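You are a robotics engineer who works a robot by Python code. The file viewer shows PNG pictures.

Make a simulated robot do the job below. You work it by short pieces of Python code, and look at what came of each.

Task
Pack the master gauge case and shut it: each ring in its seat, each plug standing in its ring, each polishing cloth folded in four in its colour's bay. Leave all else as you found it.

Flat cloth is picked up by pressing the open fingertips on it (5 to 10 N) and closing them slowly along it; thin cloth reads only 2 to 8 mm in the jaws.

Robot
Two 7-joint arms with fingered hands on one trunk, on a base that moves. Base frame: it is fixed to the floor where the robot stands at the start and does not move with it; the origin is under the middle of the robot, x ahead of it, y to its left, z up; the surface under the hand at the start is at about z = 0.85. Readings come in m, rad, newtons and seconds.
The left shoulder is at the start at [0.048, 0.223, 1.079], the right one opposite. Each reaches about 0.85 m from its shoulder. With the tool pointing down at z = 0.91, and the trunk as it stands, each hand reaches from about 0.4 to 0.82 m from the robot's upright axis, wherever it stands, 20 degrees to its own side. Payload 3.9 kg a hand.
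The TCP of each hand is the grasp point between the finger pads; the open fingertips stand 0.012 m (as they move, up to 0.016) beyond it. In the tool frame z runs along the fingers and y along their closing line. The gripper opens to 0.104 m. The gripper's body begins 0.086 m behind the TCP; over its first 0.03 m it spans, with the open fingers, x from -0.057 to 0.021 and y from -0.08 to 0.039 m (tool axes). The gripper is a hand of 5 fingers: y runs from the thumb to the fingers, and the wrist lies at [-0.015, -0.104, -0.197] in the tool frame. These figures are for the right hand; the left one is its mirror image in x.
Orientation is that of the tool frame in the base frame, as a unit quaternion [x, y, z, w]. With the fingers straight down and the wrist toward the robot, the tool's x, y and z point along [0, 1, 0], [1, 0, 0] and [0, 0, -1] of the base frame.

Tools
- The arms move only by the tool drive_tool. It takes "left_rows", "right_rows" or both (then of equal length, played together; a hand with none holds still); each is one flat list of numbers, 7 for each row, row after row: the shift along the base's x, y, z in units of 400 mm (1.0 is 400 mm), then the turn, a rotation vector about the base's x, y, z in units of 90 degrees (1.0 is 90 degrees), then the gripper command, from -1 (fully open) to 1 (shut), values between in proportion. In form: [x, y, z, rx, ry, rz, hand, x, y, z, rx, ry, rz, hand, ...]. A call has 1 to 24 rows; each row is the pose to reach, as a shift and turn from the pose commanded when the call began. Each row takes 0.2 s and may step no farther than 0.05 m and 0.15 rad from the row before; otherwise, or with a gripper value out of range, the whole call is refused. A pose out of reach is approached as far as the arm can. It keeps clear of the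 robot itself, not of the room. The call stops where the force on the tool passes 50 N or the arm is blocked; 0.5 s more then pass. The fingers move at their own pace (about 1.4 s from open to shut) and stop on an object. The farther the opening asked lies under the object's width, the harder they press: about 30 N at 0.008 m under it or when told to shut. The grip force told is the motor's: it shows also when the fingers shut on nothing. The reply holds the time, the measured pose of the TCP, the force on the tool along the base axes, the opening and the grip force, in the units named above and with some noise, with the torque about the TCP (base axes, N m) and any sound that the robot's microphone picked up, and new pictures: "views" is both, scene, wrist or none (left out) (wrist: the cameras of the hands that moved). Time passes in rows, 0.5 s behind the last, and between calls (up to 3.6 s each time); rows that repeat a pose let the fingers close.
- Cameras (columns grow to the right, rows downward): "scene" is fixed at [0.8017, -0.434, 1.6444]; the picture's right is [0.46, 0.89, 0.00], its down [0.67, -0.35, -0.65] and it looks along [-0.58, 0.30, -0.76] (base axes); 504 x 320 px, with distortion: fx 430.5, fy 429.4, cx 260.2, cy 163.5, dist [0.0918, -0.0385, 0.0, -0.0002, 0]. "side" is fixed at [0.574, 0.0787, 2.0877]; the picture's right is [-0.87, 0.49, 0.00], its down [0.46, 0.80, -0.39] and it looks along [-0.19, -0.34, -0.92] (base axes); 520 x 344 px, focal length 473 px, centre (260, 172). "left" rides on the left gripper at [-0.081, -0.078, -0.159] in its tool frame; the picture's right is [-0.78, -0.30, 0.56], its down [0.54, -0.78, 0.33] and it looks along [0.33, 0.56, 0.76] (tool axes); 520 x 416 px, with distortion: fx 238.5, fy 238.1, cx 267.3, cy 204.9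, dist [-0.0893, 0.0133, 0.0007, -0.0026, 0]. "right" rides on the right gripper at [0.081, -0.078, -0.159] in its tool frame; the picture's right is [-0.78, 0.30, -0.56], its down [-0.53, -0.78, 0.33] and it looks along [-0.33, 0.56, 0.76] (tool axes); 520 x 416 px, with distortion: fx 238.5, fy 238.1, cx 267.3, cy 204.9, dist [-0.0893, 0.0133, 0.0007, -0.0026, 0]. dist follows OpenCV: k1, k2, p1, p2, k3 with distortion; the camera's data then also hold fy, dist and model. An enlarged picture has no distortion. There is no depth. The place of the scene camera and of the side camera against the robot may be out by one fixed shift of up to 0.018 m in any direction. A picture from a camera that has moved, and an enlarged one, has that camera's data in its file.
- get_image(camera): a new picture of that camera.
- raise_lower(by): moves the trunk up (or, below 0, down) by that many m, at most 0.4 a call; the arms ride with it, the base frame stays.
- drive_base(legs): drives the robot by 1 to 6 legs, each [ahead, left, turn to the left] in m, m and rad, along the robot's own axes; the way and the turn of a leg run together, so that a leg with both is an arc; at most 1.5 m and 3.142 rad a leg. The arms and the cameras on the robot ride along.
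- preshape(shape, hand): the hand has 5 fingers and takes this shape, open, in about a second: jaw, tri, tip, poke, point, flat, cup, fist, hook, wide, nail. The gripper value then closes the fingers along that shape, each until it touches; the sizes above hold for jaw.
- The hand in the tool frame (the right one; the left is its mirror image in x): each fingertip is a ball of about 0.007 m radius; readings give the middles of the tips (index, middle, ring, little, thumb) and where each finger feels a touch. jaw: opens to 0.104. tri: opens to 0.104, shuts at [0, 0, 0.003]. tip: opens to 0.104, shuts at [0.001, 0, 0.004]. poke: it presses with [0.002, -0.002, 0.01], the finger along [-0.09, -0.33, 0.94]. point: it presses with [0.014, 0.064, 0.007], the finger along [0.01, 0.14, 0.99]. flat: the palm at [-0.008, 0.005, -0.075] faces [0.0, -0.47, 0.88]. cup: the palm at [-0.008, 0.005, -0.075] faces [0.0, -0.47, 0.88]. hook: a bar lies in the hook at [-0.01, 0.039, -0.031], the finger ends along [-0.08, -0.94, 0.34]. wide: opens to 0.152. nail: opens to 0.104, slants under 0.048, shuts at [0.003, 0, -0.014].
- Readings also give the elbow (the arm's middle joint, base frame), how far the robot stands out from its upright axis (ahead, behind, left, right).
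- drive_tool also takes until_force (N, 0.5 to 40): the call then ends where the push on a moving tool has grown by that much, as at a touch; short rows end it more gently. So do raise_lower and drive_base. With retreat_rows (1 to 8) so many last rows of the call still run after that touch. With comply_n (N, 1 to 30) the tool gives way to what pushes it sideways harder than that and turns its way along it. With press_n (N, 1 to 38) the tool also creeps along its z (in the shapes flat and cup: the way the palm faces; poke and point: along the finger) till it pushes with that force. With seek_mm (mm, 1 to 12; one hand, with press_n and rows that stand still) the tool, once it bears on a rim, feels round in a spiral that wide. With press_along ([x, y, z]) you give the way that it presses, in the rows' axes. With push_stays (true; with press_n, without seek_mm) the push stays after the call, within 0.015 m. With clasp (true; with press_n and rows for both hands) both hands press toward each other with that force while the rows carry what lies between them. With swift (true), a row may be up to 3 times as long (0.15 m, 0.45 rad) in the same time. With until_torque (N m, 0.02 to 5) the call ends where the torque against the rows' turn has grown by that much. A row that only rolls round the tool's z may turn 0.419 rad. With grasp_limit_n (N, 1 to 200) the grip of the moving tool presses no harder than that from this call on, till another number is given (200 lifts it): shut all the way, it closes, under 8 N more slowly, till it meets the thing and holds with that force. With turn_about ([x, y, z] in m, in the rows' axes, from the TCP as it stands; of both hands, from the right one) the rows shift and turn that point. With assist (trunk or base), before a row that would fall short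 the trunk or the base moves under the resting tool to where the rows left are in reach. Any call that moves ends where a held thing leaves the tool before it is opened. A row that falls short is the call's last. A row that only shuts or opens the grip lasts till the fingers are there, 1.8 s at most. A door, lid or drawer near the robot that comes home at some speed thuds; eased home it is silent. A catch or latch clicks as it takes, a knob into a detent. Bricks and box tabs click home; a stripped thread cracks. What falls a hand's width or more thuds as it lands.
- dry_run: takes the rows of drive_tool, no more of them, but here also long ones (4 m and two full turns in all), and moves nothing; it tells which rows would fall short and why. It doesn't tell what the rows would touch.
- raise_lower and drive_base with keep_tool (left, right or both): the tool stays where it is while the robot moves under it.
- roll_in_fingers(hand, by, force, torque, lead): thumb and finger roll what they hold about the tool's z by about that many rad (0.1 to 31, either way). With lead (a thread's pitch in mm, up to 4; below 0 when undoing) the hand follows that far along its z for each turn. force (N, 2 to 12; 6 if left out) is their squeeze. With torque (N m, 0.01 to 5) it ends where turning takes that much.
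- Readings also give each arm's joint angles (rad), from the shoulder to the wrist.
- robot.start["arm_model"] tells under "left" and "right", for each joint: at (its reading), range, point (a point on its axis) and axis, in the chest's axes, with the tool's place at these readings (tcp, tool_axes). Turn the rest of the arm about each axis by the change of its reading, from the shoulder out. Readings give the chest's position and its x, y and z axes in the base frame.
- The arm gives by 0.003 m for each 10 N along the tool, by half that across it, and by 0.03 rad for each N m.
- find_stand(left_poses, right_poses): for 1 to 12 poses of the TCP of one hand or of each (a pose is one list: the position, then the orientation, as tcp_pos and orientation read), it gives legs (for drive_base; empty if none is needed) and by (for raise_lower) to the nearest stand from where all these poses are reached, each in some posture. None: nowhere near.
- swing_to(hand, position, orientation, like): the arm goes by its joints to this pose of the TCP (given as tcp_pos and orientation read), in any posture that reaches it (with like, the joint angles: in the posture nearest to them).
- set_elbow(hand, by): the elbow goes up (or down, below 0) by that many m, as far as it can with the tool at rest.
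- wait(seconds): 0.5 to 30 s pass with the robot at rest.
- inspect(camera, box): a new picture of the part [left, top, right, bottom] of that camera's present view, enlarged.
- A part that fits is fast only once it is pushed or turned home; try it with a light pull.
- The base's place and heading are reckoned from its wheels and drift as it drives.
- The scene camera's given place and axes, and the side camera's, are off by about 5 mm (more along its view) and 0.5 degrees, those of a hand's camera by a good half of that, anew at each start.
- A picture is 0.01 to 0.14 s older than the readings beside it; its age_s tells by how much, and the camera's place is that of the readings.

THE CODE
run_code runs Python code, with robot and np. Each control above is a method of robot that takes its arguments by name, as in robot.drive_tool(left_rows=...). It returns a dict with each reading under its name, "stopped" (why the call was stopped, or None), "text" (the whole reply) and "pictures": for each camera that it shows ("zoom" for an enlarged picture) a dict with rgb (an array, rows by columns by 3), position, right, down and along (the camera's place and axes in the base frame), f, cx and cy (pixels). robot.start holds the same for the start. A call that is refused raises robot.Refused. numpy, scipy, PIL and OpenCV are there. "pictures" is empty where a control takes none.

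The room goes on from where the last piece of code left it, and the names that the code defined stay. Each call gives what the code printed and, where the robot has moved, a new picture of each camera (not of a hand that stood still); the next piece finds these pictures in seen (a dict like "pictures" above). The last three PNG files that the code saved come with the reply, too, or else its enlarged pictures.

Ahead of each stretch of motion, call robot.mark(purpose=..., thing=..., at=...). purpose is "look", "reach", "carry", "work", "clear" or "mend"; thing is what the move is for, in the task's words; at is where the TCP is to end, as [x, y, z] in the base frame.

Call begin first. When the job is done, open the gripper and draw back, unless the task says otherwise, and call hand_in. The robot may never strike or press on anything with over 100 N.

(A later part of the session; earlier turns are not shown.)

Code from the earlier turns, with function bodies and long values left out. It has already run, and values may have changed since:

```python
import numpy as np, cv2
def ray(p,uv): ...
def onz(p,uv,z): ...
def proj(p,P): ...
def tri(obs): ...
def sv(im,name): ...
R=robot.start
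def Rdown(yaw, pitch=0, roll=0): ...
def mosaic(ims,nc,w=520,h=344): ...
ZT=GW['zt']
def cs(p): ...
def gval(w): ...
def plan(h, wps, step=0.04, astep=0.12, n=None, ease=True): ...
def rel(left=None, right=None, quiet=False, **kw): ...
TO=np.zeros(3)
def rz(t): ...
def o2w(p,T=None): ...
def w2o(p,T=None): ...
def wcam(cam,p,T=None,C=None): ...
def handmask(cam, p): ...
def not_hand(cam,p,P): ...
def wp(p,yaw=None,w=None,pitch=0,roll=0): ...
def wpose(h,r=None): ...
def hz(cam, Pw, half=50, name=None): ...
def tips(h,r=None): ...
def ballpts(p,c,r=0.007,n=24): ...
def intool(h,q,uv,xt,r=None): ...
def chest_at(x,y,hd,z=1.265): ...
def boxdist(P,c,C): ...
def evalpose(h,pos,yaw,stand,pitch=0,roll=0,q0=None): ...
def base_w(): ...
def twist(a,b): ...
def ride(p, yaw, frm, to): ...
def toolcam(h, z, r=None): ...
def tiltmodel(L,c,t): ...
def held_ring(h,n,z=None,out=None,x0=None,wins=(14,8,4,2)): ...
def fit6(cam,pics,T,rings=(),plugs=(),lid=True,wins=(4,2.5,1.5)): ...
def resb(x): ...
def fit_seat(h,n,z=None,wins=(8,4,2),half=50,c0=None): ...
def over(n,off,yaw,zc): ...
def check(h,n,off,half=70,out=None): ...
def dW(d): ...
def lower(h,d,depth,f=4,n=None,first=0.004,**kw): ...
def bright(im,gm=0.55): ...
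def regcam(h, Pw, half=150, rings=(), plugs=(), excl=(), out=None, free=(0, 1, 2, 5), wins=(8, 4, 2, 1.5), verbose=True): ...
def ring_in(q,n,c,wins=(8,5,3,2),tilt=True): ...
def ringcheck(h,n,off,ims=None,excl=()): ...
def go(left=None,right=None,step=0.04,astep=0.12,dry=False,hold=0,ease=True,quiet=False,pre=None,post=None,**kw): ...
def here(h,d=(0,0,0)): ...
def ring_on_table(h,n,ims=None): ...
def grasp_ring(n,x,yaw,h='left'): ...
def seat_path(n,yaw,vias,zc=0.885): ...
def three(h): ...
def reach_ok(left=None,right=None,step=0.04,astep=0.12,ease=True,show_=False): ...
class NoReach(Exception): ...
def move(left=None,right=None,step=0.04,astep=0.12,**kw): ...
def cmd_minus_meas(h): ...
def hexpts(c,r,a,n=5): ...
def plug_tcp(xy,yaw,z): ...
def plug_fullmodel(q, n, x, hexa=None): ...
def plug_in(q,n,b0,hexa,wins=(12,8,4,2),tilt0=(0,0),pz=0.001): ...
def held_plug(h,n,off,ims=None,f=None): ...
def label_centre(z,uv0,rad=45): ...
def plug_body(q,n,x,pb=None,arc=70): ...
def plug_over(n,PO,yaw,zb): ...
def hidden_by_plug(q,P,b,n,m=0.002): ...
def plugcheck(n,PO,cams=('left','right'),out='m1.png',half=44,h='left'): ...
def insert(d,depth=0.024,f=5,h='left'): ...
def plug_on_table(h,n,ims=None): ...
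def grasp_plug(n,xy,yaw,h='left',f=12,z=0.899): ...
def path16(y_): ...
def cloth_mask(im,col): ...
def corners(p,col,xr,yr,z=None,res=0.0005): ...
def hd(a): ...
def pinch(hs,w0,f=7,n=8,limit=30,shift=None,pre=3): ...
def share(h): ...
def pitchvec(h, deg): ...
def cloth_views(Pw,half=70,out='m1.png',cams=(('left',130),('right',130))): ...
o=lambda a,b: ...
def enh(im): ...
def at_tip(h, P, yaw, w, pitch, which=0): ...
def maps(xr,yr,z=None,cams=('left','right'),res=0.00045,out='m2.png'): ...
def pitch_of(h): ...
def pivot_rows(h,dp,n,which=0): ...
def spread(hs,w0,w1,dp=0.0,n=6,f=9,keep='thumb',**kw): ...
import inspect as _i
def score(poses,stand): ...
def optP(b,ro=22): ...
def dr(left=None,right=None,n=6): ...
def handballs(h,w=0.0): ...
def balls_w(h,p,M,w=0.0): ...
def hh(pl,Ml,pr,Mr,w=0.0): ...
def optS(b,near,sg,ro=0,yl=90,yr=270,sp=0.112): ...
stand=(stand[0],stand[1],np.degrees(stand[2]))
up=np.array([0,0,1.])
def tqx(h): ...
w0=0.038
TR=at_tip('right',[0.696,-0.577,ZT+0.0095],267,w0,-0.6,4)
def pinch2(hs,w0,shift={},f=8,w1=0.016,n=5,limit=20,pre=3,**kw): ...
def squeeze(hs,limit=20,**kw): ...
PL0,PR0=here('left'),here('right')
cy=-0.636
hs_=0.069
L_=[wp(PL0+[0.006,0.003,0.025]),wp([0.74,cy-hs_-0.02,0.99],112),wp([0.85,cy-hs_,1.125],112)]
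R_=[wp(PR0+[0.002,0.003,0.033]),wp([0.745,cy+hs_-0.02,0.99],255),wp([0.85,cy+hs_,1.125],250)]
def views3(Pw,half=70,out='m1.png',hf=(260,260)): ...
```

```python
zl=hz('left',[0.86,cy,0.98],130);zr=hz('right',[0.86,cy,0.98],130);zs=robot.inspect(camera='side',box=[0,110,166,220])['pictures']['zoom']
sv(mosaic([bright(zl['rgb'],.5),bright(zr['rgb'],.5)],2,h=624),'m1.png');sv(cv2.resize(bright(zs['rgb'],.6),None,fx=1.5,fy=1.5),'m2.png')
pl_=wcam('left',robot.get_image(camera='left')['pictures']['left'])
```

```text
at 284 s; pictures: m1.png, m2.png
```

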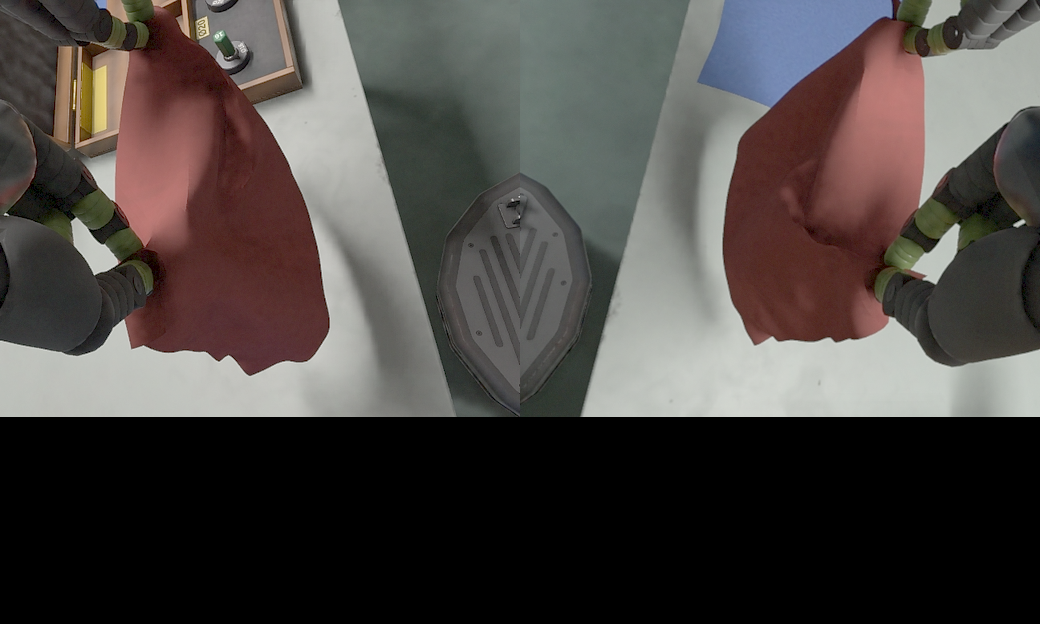

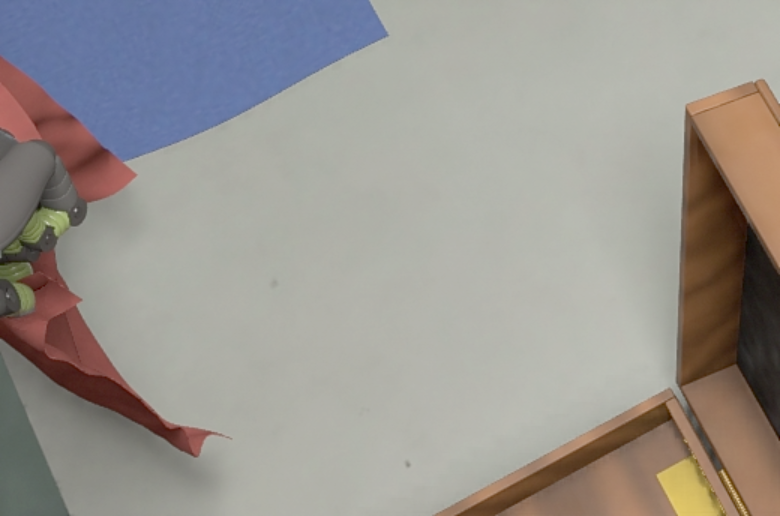

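```python
path=[(0.905,1.125),(0.868,1.078),(0.785,0.99),(0.712,0.918),(0.676,0.877)]
robot.mark(purpose='mend',thing='red polishing cloth',at=w2o([path[-1][0],cy+hs_,path[-1][1]]).tolist())
L_=[wp([x,cy-hs_,z],112) for x,z in path];R_=[wp([x,cy+hs_,z],250) for x,z in path]
move(L_,R_,step=0.022)
PP=maps((0.62,0.96),(-0.81,-0.46),z=ZT+0.002)
views3([0.8,cy,0.86],80)
```

```text
left tcp [ 0.7179 -0.7003  0.8764] yaw 109.7 z [-0.004 -0.003 -1.   ] F [0.8, 0.2, 0.3] w 0.0084 grip 19.6 elbow [1.0055, -0.948, 1.1088] q [1.035, 0.311, -1.108, 0.963, 1.45, -1.004, -0.817]
right tcp [ 0.7217 -0.561   0.8776] yaw -112.7 z [ 0.003 -0.007 -1.   ] F [0.1, -0.1, 0.5] w 0.0065 grip 19.8 elbow [1.0171, -0.3177, 1.1154] q [1.037, 0.377, -1.145, 1.014, 1.492, -0.976, -0.787]
left joints allow a turn about the tool's z of: [0.349, -2.618] | right joints allow a turn about the tool's z of: [2.618, -0.524] | robot x, y, heading: [1.2943, -0.6449, 3.135] | chest position: [1.3223, -0.6454, 1.2653]
at 289 s; pictures: scene, right, left, side, m2.png, m1.png
```

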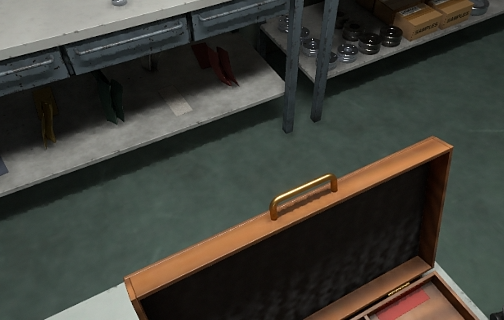

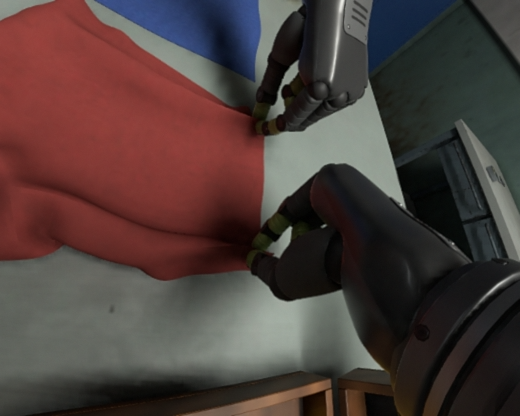

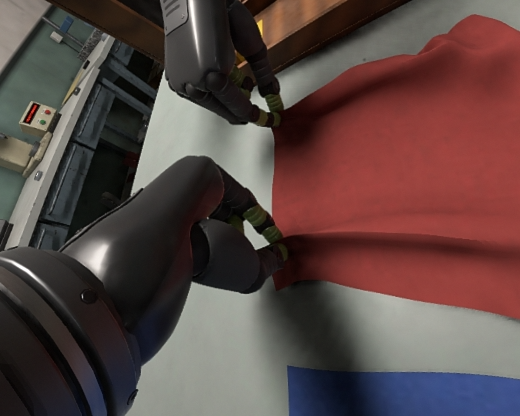

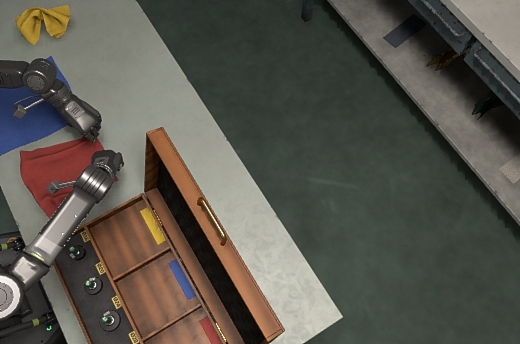

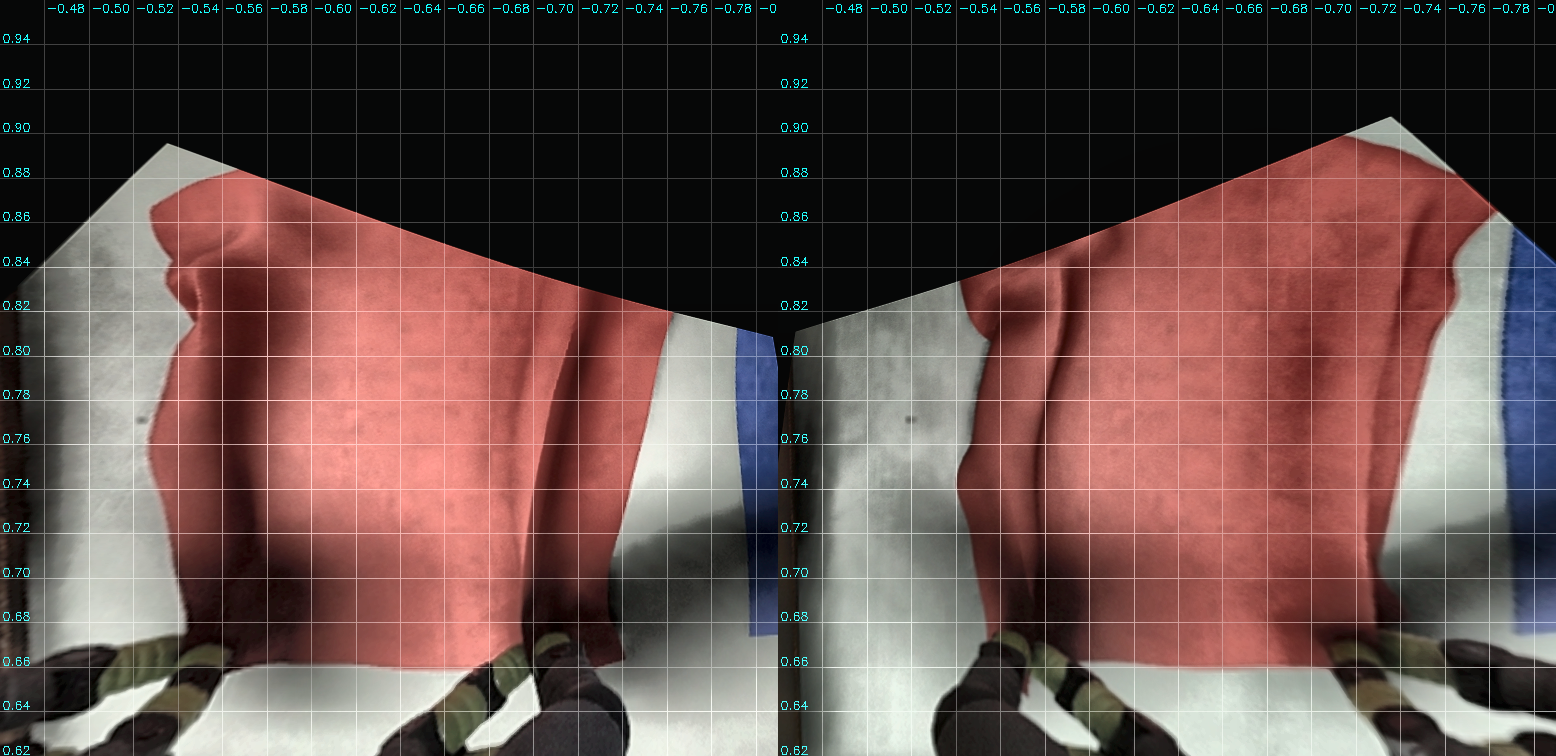

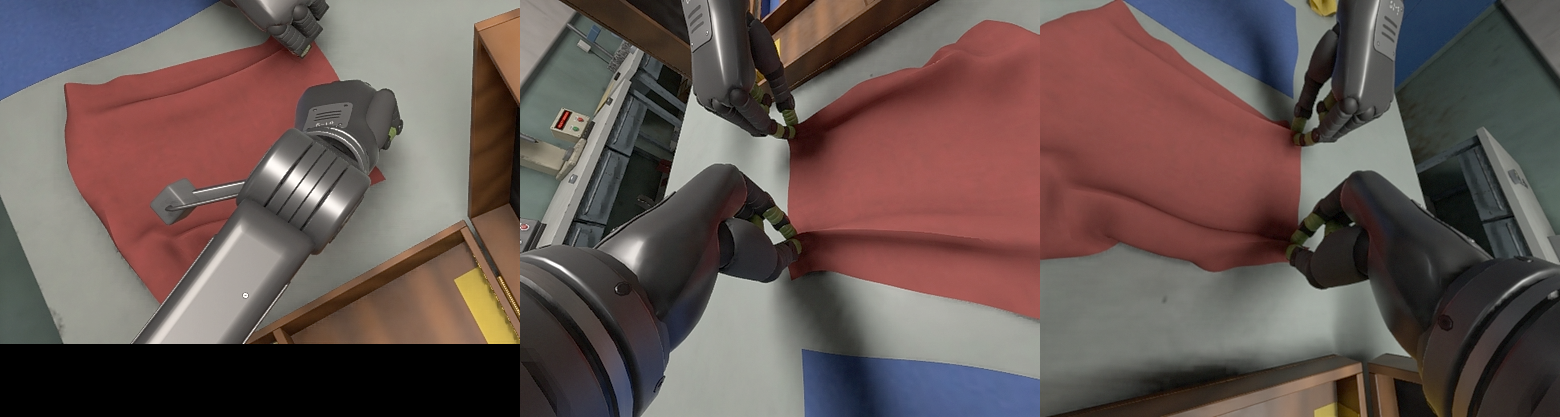

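```python
PL0,PR0=here('left'),here('right')
robot.mark(purpose='clear',thing='red polishing cloth',at=w2o([0.78,cy+0.10,0.965]).tolist())
move([wp(PL0+[0,-0.012,0.012],112,0.04),wp(PL0+[0.01,-0.022,0.045],115,0.042),wp([0.73,cy-0.10,0.965],120,0.042)],[wp(PR0+[0,0.012,0.012],250,0.04),wp(PR0+[0.015,0.022,0.045],248,0.042),wp([0.78,cy+0.10,0.965],240,0.042)],pre={'left':gval(0.025),'right':gval(0.025)},step=0.025)
PP=maps((0.62,0.96),(-0.81,-0.46),z=ZT+0.002)
views3([0.8,cy,0.86],80,hf=(180,180))
```

```text
left tcp [ 0.771  -0.7309  0.9644] yaw 117.7 z [ 0.002  0.007 -1.   ] F [0.1, 0.2, 0.1] w 0.0413 grip 0.1 elbow [1.032, -1.0346, 1.1387] q [1.061, 0.59, -1.108, 1.499, 1.346, -1.066, -0.337]
right tcp [ 0.8298 -0.533   0.9622] yaw -122.3 z [ 0. -0. -1.] F [0.1, -0.5, -0.7] w 0.0405 grip 0.0 elbow [1.0728, -0.2097, 1.1405] q [1.028, 0.761, -1.171, 1.791, 1.251, -1.012, -0.098]
left joints allow a turn about the tool's z of: [1.571, -3.491] | right joints allow a turn about the tool's z of: [2.793, -2.793] | robot x, y, heading: [1.2944, -0.6449, 3.135] | chest position: [1.3229, -0.6453, 1.2654]
at 292 s; pictures: scene, right, left, side, m2.png, m1.png
```

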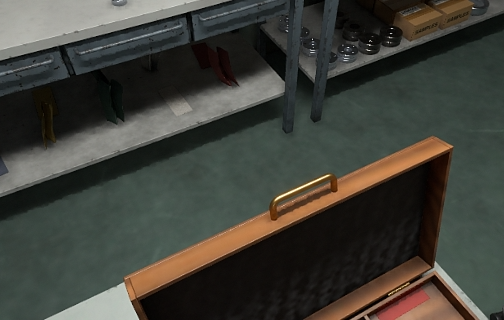

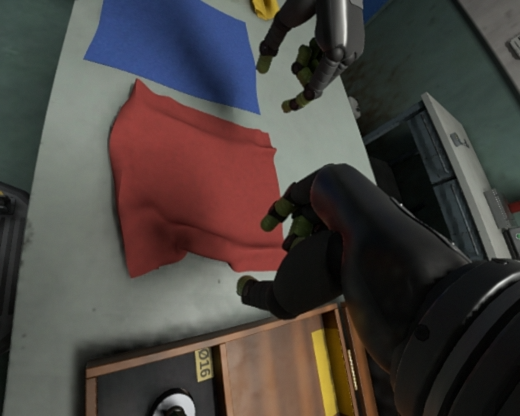

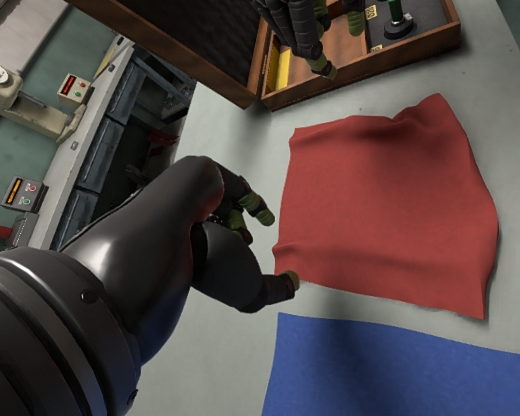

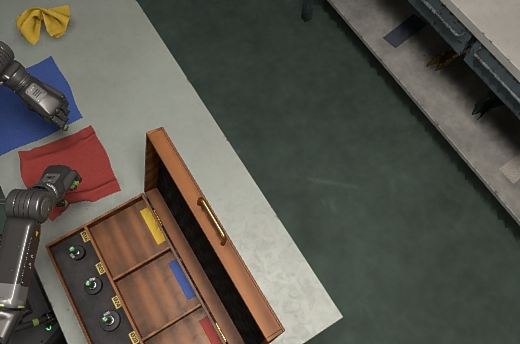

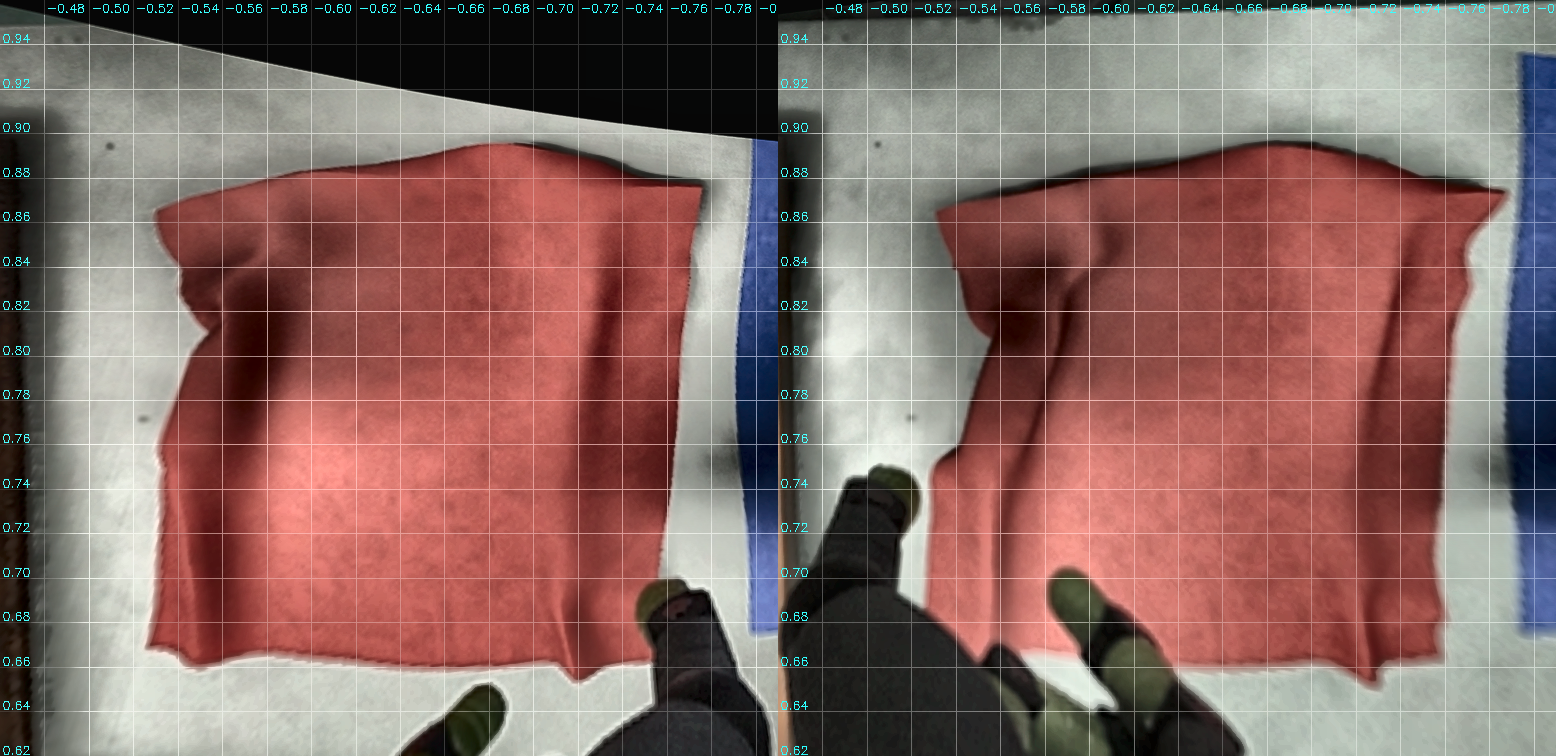

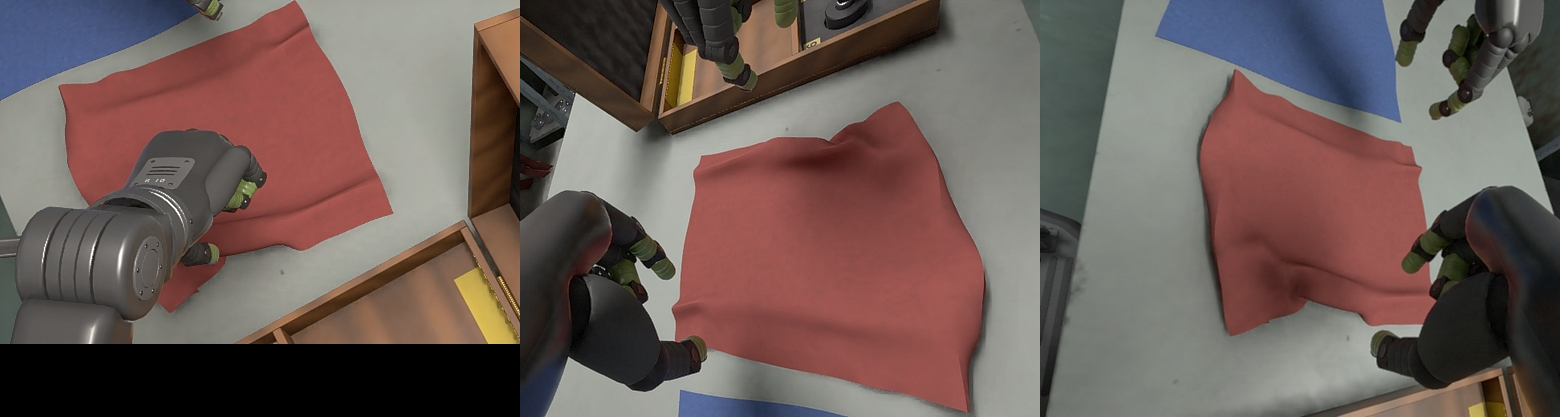

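```python
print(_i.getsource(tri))
ql,qr,qs=wcam('left',zl),wcam('right',zr),wcam('side',zs)
print(zl['rgb'].shape,zs['rgb'].shape)
# vertical plane maps of the hanging cloth
def planemap(q,O,U,V,res=0.0005,nu=700,nv=640):
    a,b=np.meshgrid(np.arange(nu)*res,np.arange(nv)*res);P=np.array(O)+a[...,None]*np.array(U)+b[...,None]*np.array(V)
    uv=proj(q,P.reshape(-1,3)).astype(np.float32)
    im=np.ascontiguousarray(cv2.remap(np.asarray(q['rgb']).astype(np.uint8),uv[:,0].reshape(a.shape),uv[:,1].reshape(a.shape),cv2.INTER_CUBIC))
    return im
for nm,obs in(('+corner tip',[(qs,(230/1.5,438/1.5)),(qr,(235,345))]),('+corner b',[(qs,(198/1.5,456/1.5)),(qr,(235,345))]),('-corner',[(qs,(136/1.5,176/1.5)),(ql,(250,375))])):
    A=np.zeros((3,3));b=np.zeros(3);RS_=[]
    for q,uv in obs:
        d=ray(q,*uv) if True else None
        d=np.array(d,float).ravel()[-3:];d/=np.linalg.norm(d);Pm=np.eye(3)-np.outer(d,d);A+=Pm;b+=Pm@q['position'];RS_.append((Pm,q['position']))
    X=np.linalg.solve(A,b);print(nm,X.round(3),[np.linalg.norm(Pm@(X-c)).round(4) for Pm,c in RS_])
zl2=hz('left',[0.86,-0.68,ZT],90);zr2=hz('right',[0.85,-0.56,ZT],90)
sv(mosaic([enh(zl2['rgb']),enh(zr2['rgb'])],2,h=624),'m1.png')
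```

```text
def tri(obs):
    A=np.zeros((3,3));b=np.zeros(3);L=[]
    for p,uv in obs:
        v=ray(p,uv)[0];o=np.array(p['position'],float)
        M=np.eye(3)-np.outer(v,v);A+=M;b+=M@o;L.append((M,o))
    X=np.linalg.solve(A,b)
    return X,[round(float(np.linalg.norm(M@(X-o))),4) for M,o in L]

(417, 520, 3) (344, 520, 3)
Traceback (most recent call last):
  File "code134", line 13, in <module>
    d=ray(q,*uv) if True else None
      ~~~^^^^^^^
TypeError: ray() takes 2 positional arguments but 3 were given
at 292 s; pictures: none, as the robot has not moved
```

```python
for nm,obs in(('+corner tip',[(qs,(230/1.5,438/1.5)),(qr,(235,345))]),('+corner b',[(qs,(198/1.5,456/1.5)),(qr,(235,345))]),('+corner c',[(qs,(230/1.5,438/1.5)),(qr,(252,335))]),('-corner',[(qs,(136/1.5,176/1.5)),(ql,(250,375))]),('-corner2',[(qs,(136/1.5,176/1.5)),(ql,(320,355))])):
    print(nm,tri(obs))
zl2=hz('left',[0.86,-0.72,ZT],70);zr2=hz('right',[0.84,-0.55,ZT],70)
sv(mosaic([enh(zl2['rgb']),enh(zr2['rgb'])],2,h=624),'m1.png')
```

```text
+corner tip (array([ 0.84765526, -0.55012255,  0.91122444]), [0.0067, 0.0067])
+corner b (array([ 0.85785312, -0.54407608,  0.9308275 ]), [0.0, 0.0])
+corner c (array([ 0.84221953, -0.55293785,  0.91658733]), [0.0001, 0.0001])
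-corner (array([ 0.8323363 , -0.74677648,  0.90500696]), [0.005, 0.005])
-corner2 (array([ 0.85922387, -0.74482507,  0.88374914]), [0.0222, 0.0222])
at 292 s; pictures: m1.png
```

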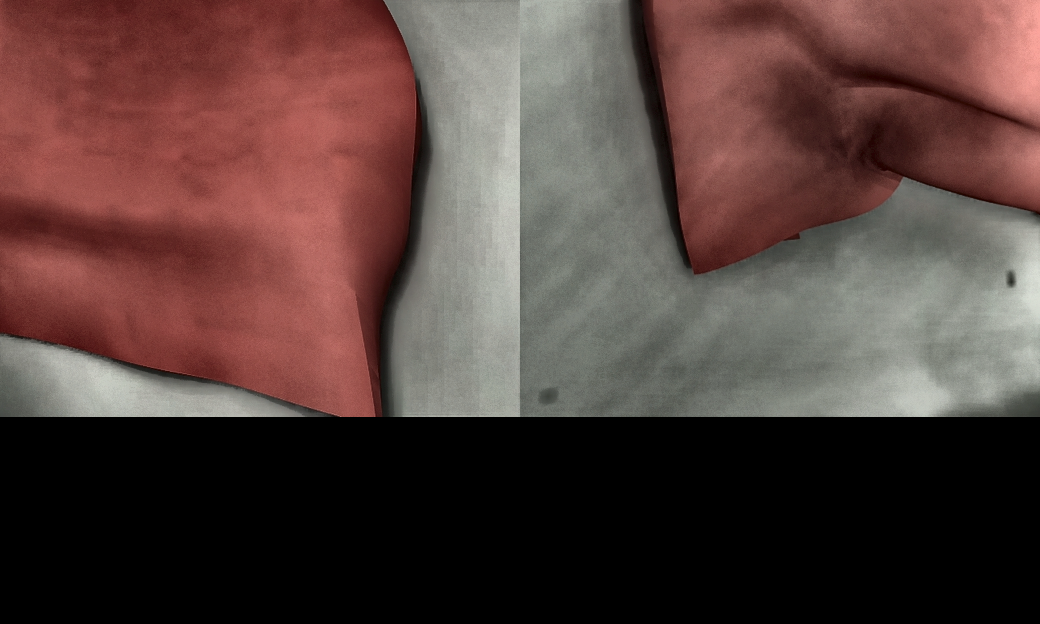

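```python
w0=0.036
def tcp_between(h,thumb,yaw,w,roll=0,pitch=-0.6,z=ZT+0.0095):
    return np.r_[thumb[:2],z]-Rdown(yaw,pitch,roll)@np.array([0,-(w/2+0.007)*1.03,0.0028])
TL=tcp_between('left',(0.722,-0.749),170,w0,-10);TR=tcp_between('right',(0.726,-0.540),189,w0,10)
print(TL,TR,hh(TL,Rdown(170,0,-10),TR,Rdown(189,0,10),w0))
robot.mark(purpose='mend',thing='red polishing cloth',at=w2o(TR).tolist())
L_=[wp(TL+[0.008,-0.004,0.035],165,w0,-0.6,-9),wp(TL+0.002*up,170,w0,-0.6,-10)];R_=[wp(TR+[0.015,0.004,0.035],194,w0,-0.6,9),wp(TR+0.002*up,189,w0,-0.6,10)]
def path_clear(L_,R_,w=0.04,n=20):
    a=plan('left',L_,n=n);b=plan('right',R_,n=n);Z_=rz(TO[2])
    return min(hh(o2w(a[0][k]),Z_@a[1][k].as_matrix(),o2w(b[0][k]),Z_@b[1][k].as_matrix(),w) for k in range(n))
c_=path_clear(L_,R_);print('clear',c_)
if c_>0.015:
    move(L_,R_,step=0.025,astep=0.1)
    for h in('left','right'):share(h);print(h,wpose(h)[0].round(4),pitch_of(h))
    sv(mosaic([bright(hz(h,here(h),90)['rgb'],.7) for h in('left','right')],2,h=520),'m2.png')
```

```text
[ 0.69652972 -0.74500262  0.86170659] [ 0.70046384 -0.54355225  0.86170659] 0.06197884793335445
clear 0.06135448763826956
left tcp [ 0.7375 -0.7391  0.8636] yaw 167.3 z [ 0.049  0.162 -0.986] F [0.5, -0.1, 0.2] w 0.037 grip 0.0 elbow [1.0561, -1.0101, 1.0778] q [0.853, 0.503, -1.098, 1.419, 0.7, -0.93, 0.705]
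right tcp [ 0.7475 -0.5379  0.8647] yaw -173.1 z [ 0.034 -0.169 -0.985] F [-0.1, -0.6, 0.0] w 0.0376 grip 0.1 elbow [1.0672, -0.2695, 1.0758] q [0.845, 0.529, -1.122, 1.484, 0.623, -0.969, 0.862]
left joints allow a turn about the tool's z of: [1.396, -1.92] | right joints allow a turn about the tool's z of: [2.094, -1.745] | robot x, y, heading: [1.2944, -0.6449, 3.135] | chest position: [1.3223, -0.6469, 1.2652]
left F tool [-0.  -0.5 -0.2] torque tool [ 0.016  0.027 -0.003] tips z [0.8597 0.861 ] [-0.0003, 0.0254, 0.0037] [-0.0012, -0.0264, 0.0032] None
left [ 0.6974 -0.7445  0.8636] -0.7176067182431995
right F tool [0.6 0.2 0.1] torque tool [ 0.001 -0.01   0.   ] tips z [0.86   0.8615] [0.001, 0.0263, 0.0046] [-0.0001, -0.0275, 0.0036] None
right [ 0.699  -0.5431  0.8647] -0.7876181168247691
at 296 s; pictures: scene, right, left, side, m2.png
```

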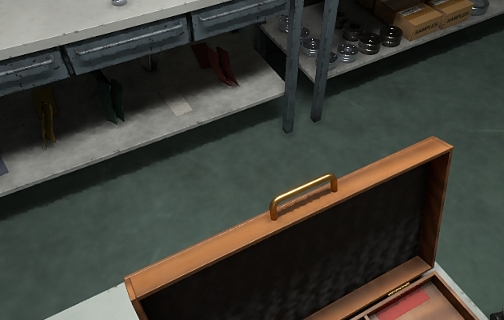

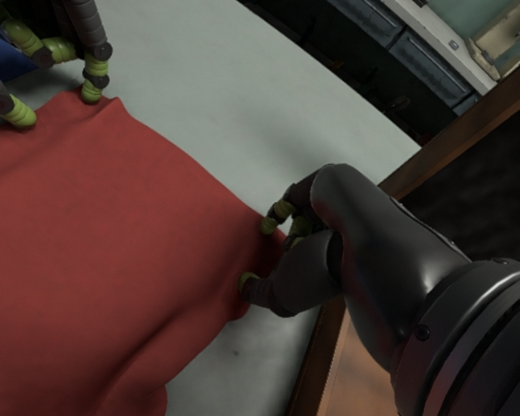

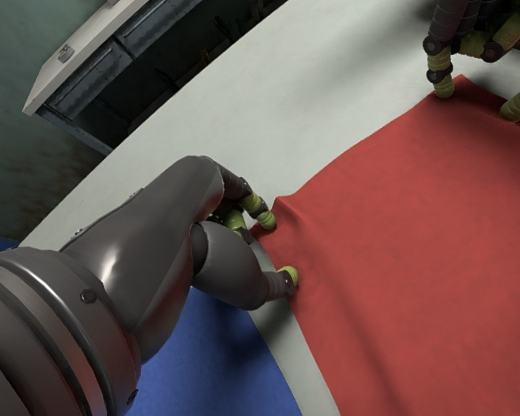

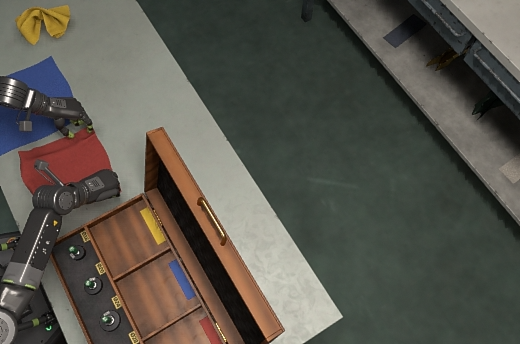

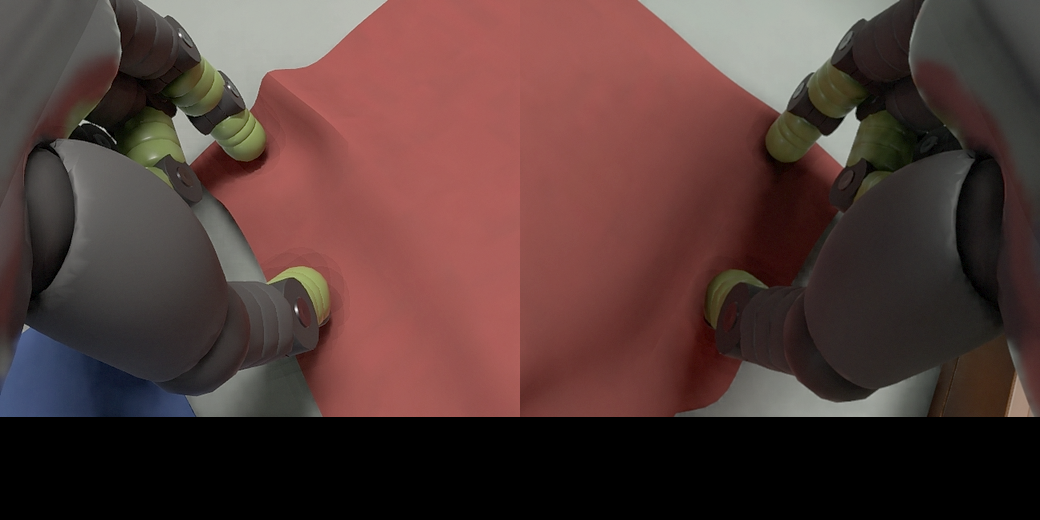

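```python
pinch2(['left','right'],w0,w1=0.018,n=4,press_along=[0,0,-1])
sv(mosaic([bright(hz(h,here(h),80)['rgb'],.7) for h in('left','right')]+[bright(hz(h,here(o_),45)['rgb'],.7) for h,o_ in(('right','left'),('left','right'))],2,h=416),'m2.png')
```

```text
left F tool [-1.7  0.1 -6. ] torque tool [-0.03  -0.013  0.026] tips z [0.8584 0.8596] [-0.002, 0.0081, 0.0007] [-0.0009, -0.0062, -0.0006] None
left [ 0.6963 -0.7432  0.8588] -0.35 w 0.016
right F tool [ 1.   0.  -5.7] torque tool [-0.023 -0.002  0.016] tips z [0.8587 0.8604] [0.0022, 0.0081, 0.0015] [0.0021, -0.007, 0.0] None
right [ 0.699  -0.5452  0.8599] -0.61 w 0.0156
at 300 s; pictures: scene, right, left, side, m2.png
```

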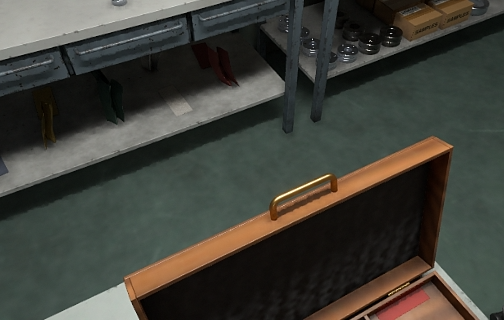

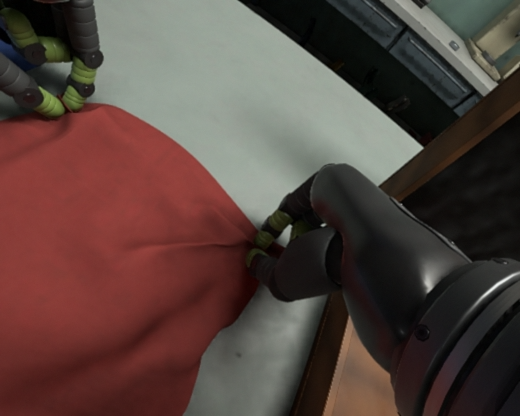

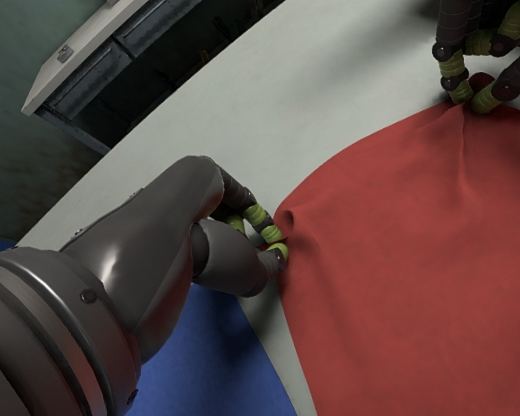

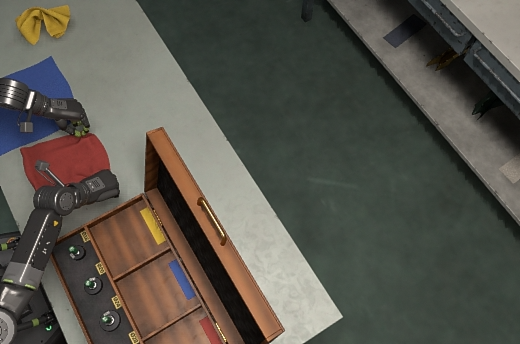

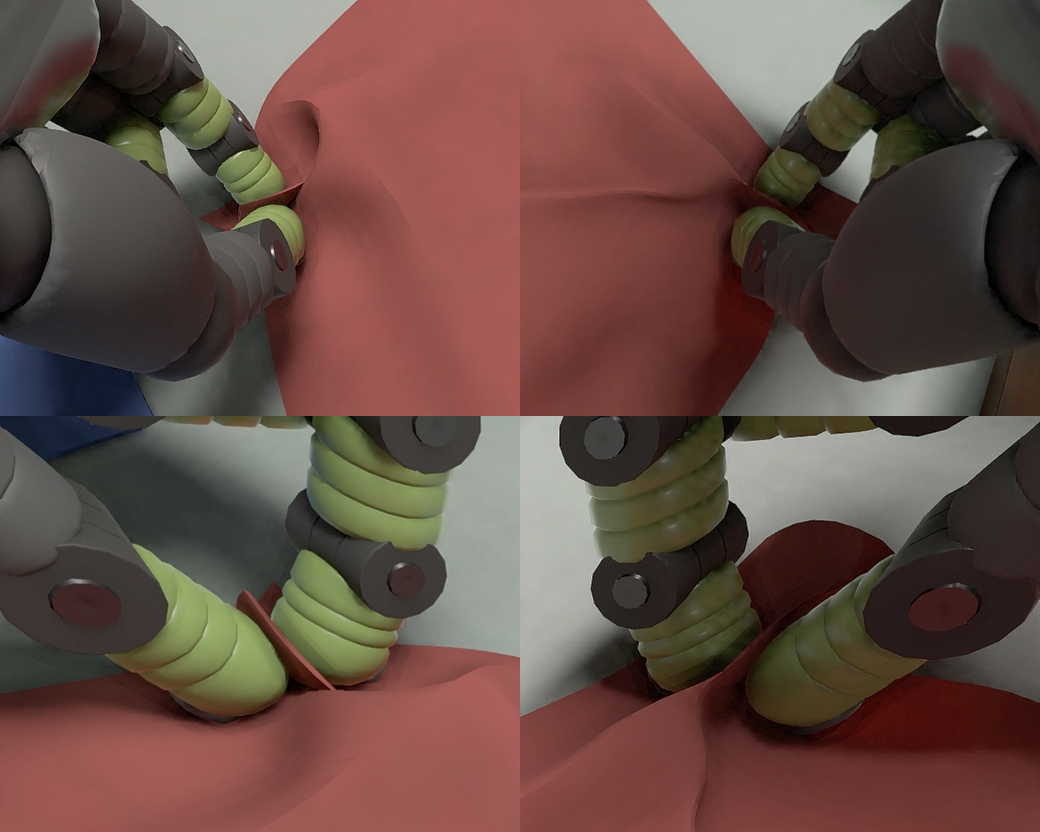

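```python
squeeze(['left','right'],press_along=[0,0,-1])
PL0,PR0=here('left'),here('right');cy=-0.64;hs_=0.109
robot.mark(purpose='mend',thing='red polishing cloth',at=w2o([0.76,cy+hs_,1.13]).tolist())
L_=[wp(PL0+[0,-0.002,0.025]),wp([0.70,cy-hs_,0.96]),wp([0.72,cy-hs_,1.06]),wp([0.77,cy-hs_,1.125],170,None,0,-10)]
R_=[wp(PR0+[0,0.004,0.025]),wp([0.70,cy+hs_,0.96]),wp([0.72,cy+hs_,1.06]),wp([0.77,cy+hs_,1.125],190,None,0,10)]
move(L_,R_,step=0.025)
zl=hz('left',[0.77,cy,0.98],130);zr=hz('right',[0.77,cy,0.98],130);zs=hz('side',[0.77,cy,0.98],70)
sv(mosaic([bright(zl['rgb'],.5),bright(zr['rgb'],.5),bright(zs['rgb'],.6)],3,h=417),'m1.png')
```

```text
left F tool [-2.  -0.2 -6.3] torque tool [ 0.029 -0.007 -0.005] tips z [0.8585 0.86  ] [-0.0023, 0.0067, 0.0029] [-0.0016, -0.0064, 0.0013] None
left [ 0.6969 -0.7433  0.861 ] w 0.0074 20.0
right F tool [ 2.5 -0.2 -6.3] torque tool [-0.006  0.05  -0.002] tips z [0.8588 0.8599] [0.0017, 0.0065, 0.0024] [-0.0001, -0.0064, 0.0011] None
right [ 0.6986 -0.5477  0.8609] w 0.009 20.1
left tcp [ 0.8107 -0.7489  1.1229] yaw 167.4 z [ 0.048  0.164 -0.985] F [0.0, 0.5, 0.2] w 0.0019 grip 20.2 elbow [1.0266, -1.0516, 1.1755] q [1.178, 0.656, -0.895, 1.946, 1.004, -1.543, 0.892]
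right tcp [ 0.82   -0.5267  1.1212] yaw -172.9 z [ 0.023 -0.167 -0.986] F [0.4, -1.3, -1.0] w 0.0049 grip 9.1 elbow [1.0401, -0.223, 1.1766] q [1.182, 0.688, -0.913, 2.0, 0.974, -1.567, 0.99]
left joints allow a turn about the tool's z of: [3.316, -2.618] | right joints allow a turn about the tool's z of: [2.618, -3.491] | robot x, y, heading: [1.2944, -0.6449, 3.135] | chest position: [1.3243, -0.6452, 1.2671]
at 305 s; pictures: scene, right, left, side, m1.png
```

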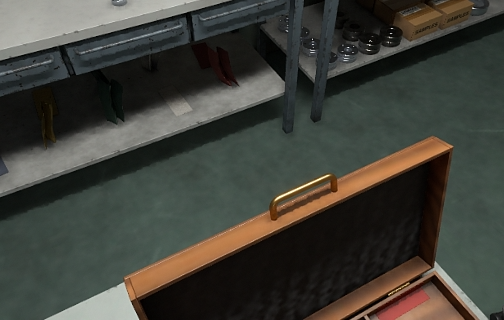

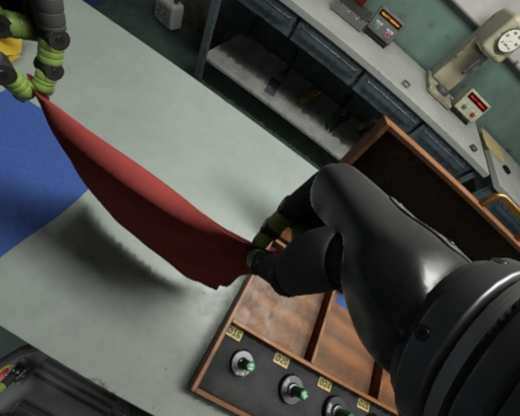

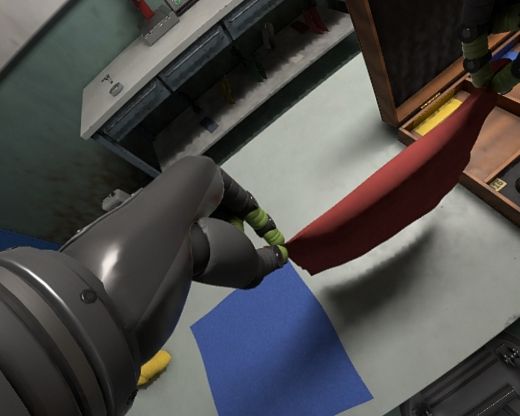

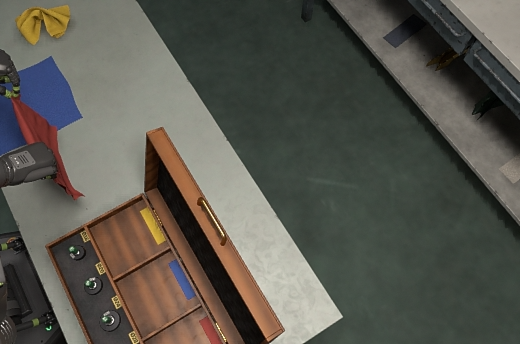

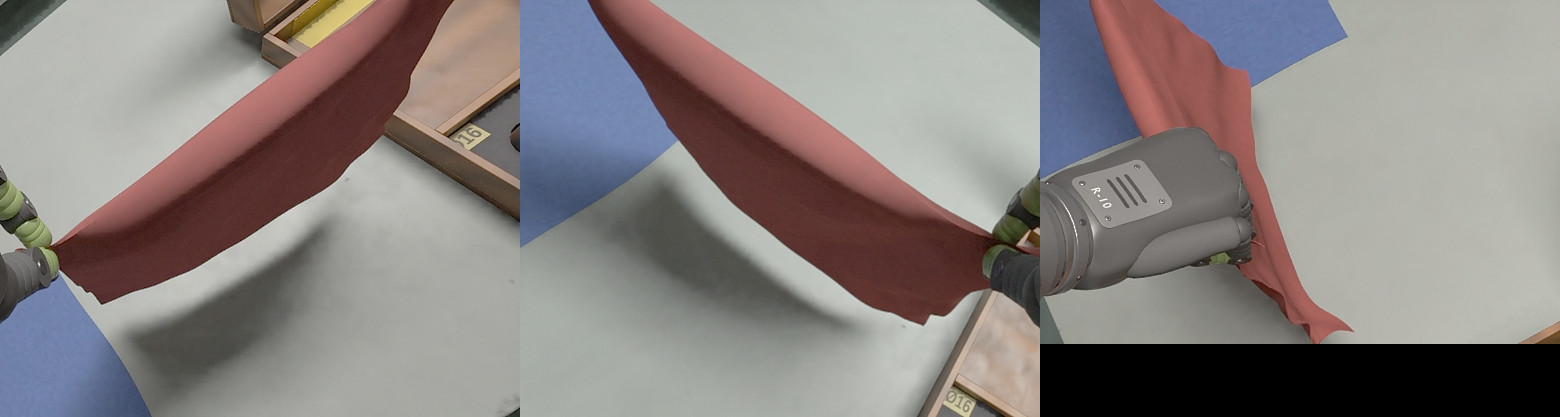

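```python
za=hz('side',[0.765,-0.53,0.92],32);zb=hz('side',[0.765,-0.74,0.95],40)
sv(mosaic([enh(za['rgb']),enh(zb['rgb'])],2,h=516),'m1.png')
sv(mosaic([bright(hz(h,here(h,(0,0,-0.02)),55)['rgb'],.5) for h in('left','right')]+[bright(hz(h,here(o_,(0,0,-0.02)),50)['rgb'],.5) for h,o_ in(('right','left'),('left','right'))],2,h=416),'m2.png')
print(here('left'),here('right'),R['left_fingertips'],R['right_fingertips'])
```

```text
[ 0.77093351 -0.75128289  1.1229    ] [ 0.77095344 -0.52888836  1.1212    ] [[-0.0019, 0.0049, 0.0032], [0.0077, -0.0016, -0.0587], [0.0249, -0.0036, -0.065], [0.038, -0.0046, -0.0701], [0.0015, -0.0075, 0.0026]] [[0.0023, 0.0074, 0.0029], [-0.0089, -0.0017, -0.0589], [-0.0254, -0.0036, -0.0658], [-0.0373, -0.0051, -0.0714], [-0.0001, -0.0061, 0.0026]]
at 307 s; pictures: m1.png, m2.png
```

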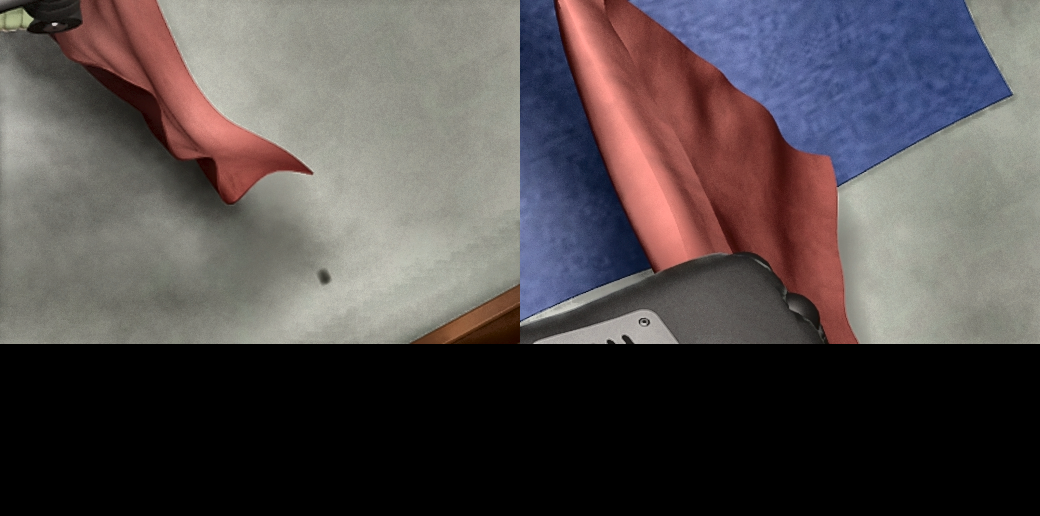

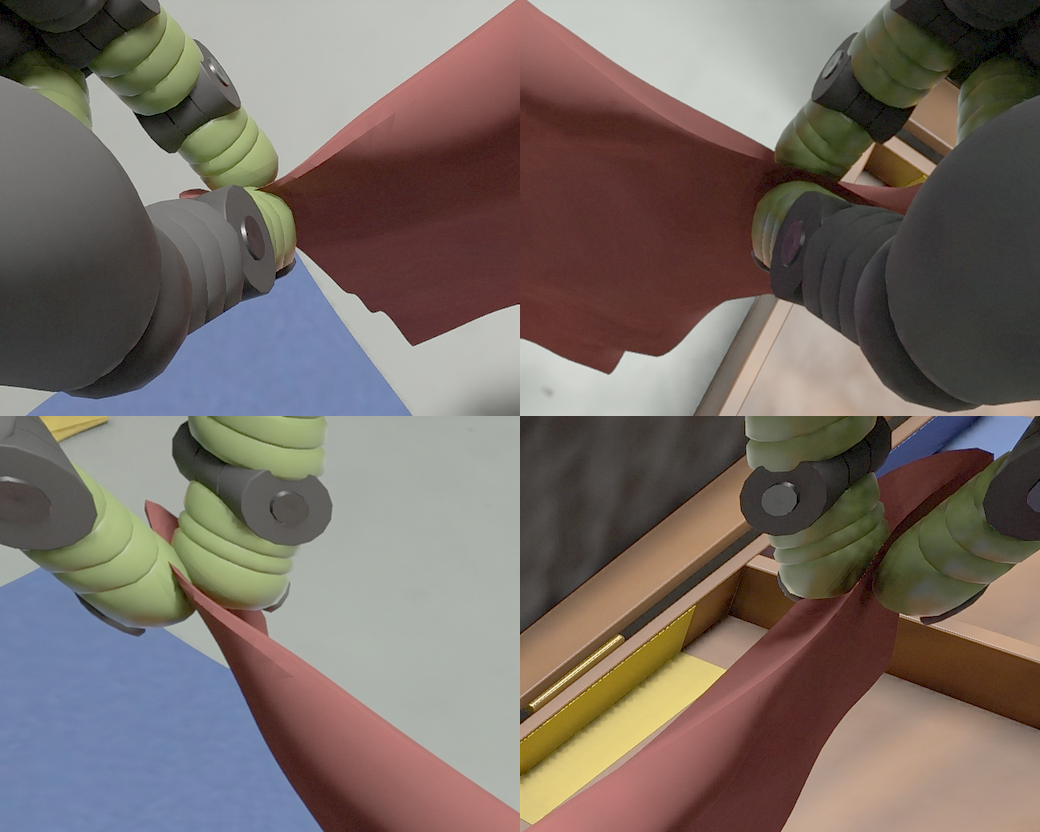

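```python
qa,qb,ql,qr=wcam('side',za),wcam('side',zb),wcam('left',zl),wcam('right',zr)
print(tri([(qa,(313,174)),(qr,(405,324))]),tri([(qa,(231,204)),(qr,(405,324))]),tri([(qb,(310,156)),(ql,(101,303))]))
# epipolar check of the + tip and the - corner in both hand views
def epi(q0,uv,zs_):
    return np.array([onz(q0,uv,z)[0] if np.ndim(onz(q0,uv,z))>1 else onz(q0,uv,z) for z in zs_])
zs_=np.arange(0.86,0.96,0.01)
E1,E2,E3=epi(qa,(313,174),zs_),epi(qb,(310,156),zs_),epi(qa,(231,204),zs_)
ims=[]
for q in(ql,qr):
    im=cv2.resize(bright(q['rgb'],.5),None,fx=1.5,fy=1.5)
    for E,c in((E1,(0,255,0)),(E2,(255,255,0)),(E3,(0,255,255))):
        for P_,(u,v) in zip(E,proj(q,E)):cv2.circle(im,(int(u*1.5),int(v*1.5)),2,c,-1);cv2.putText(im,'%d'%round(P_[2]*100),(int(u*1.5)+3,int(v*1.5)+10),0,0.3,c,1)
    ims.append(im)
sv(np.hstack(ims),'m1.png')
```

```text
(array([ 0.76349653, -0.51921398,  0.9125479 ]), [0.0127, 0.0127]) (array([ 0.77756747, -0.51734023,  0.93447581]), [0.0022, 0.0022]) (array([ 0.75130276, -0.76694596,  0.90713262]), [0.0005, 0.0005])
at 307 s; pictures: m1.png
```

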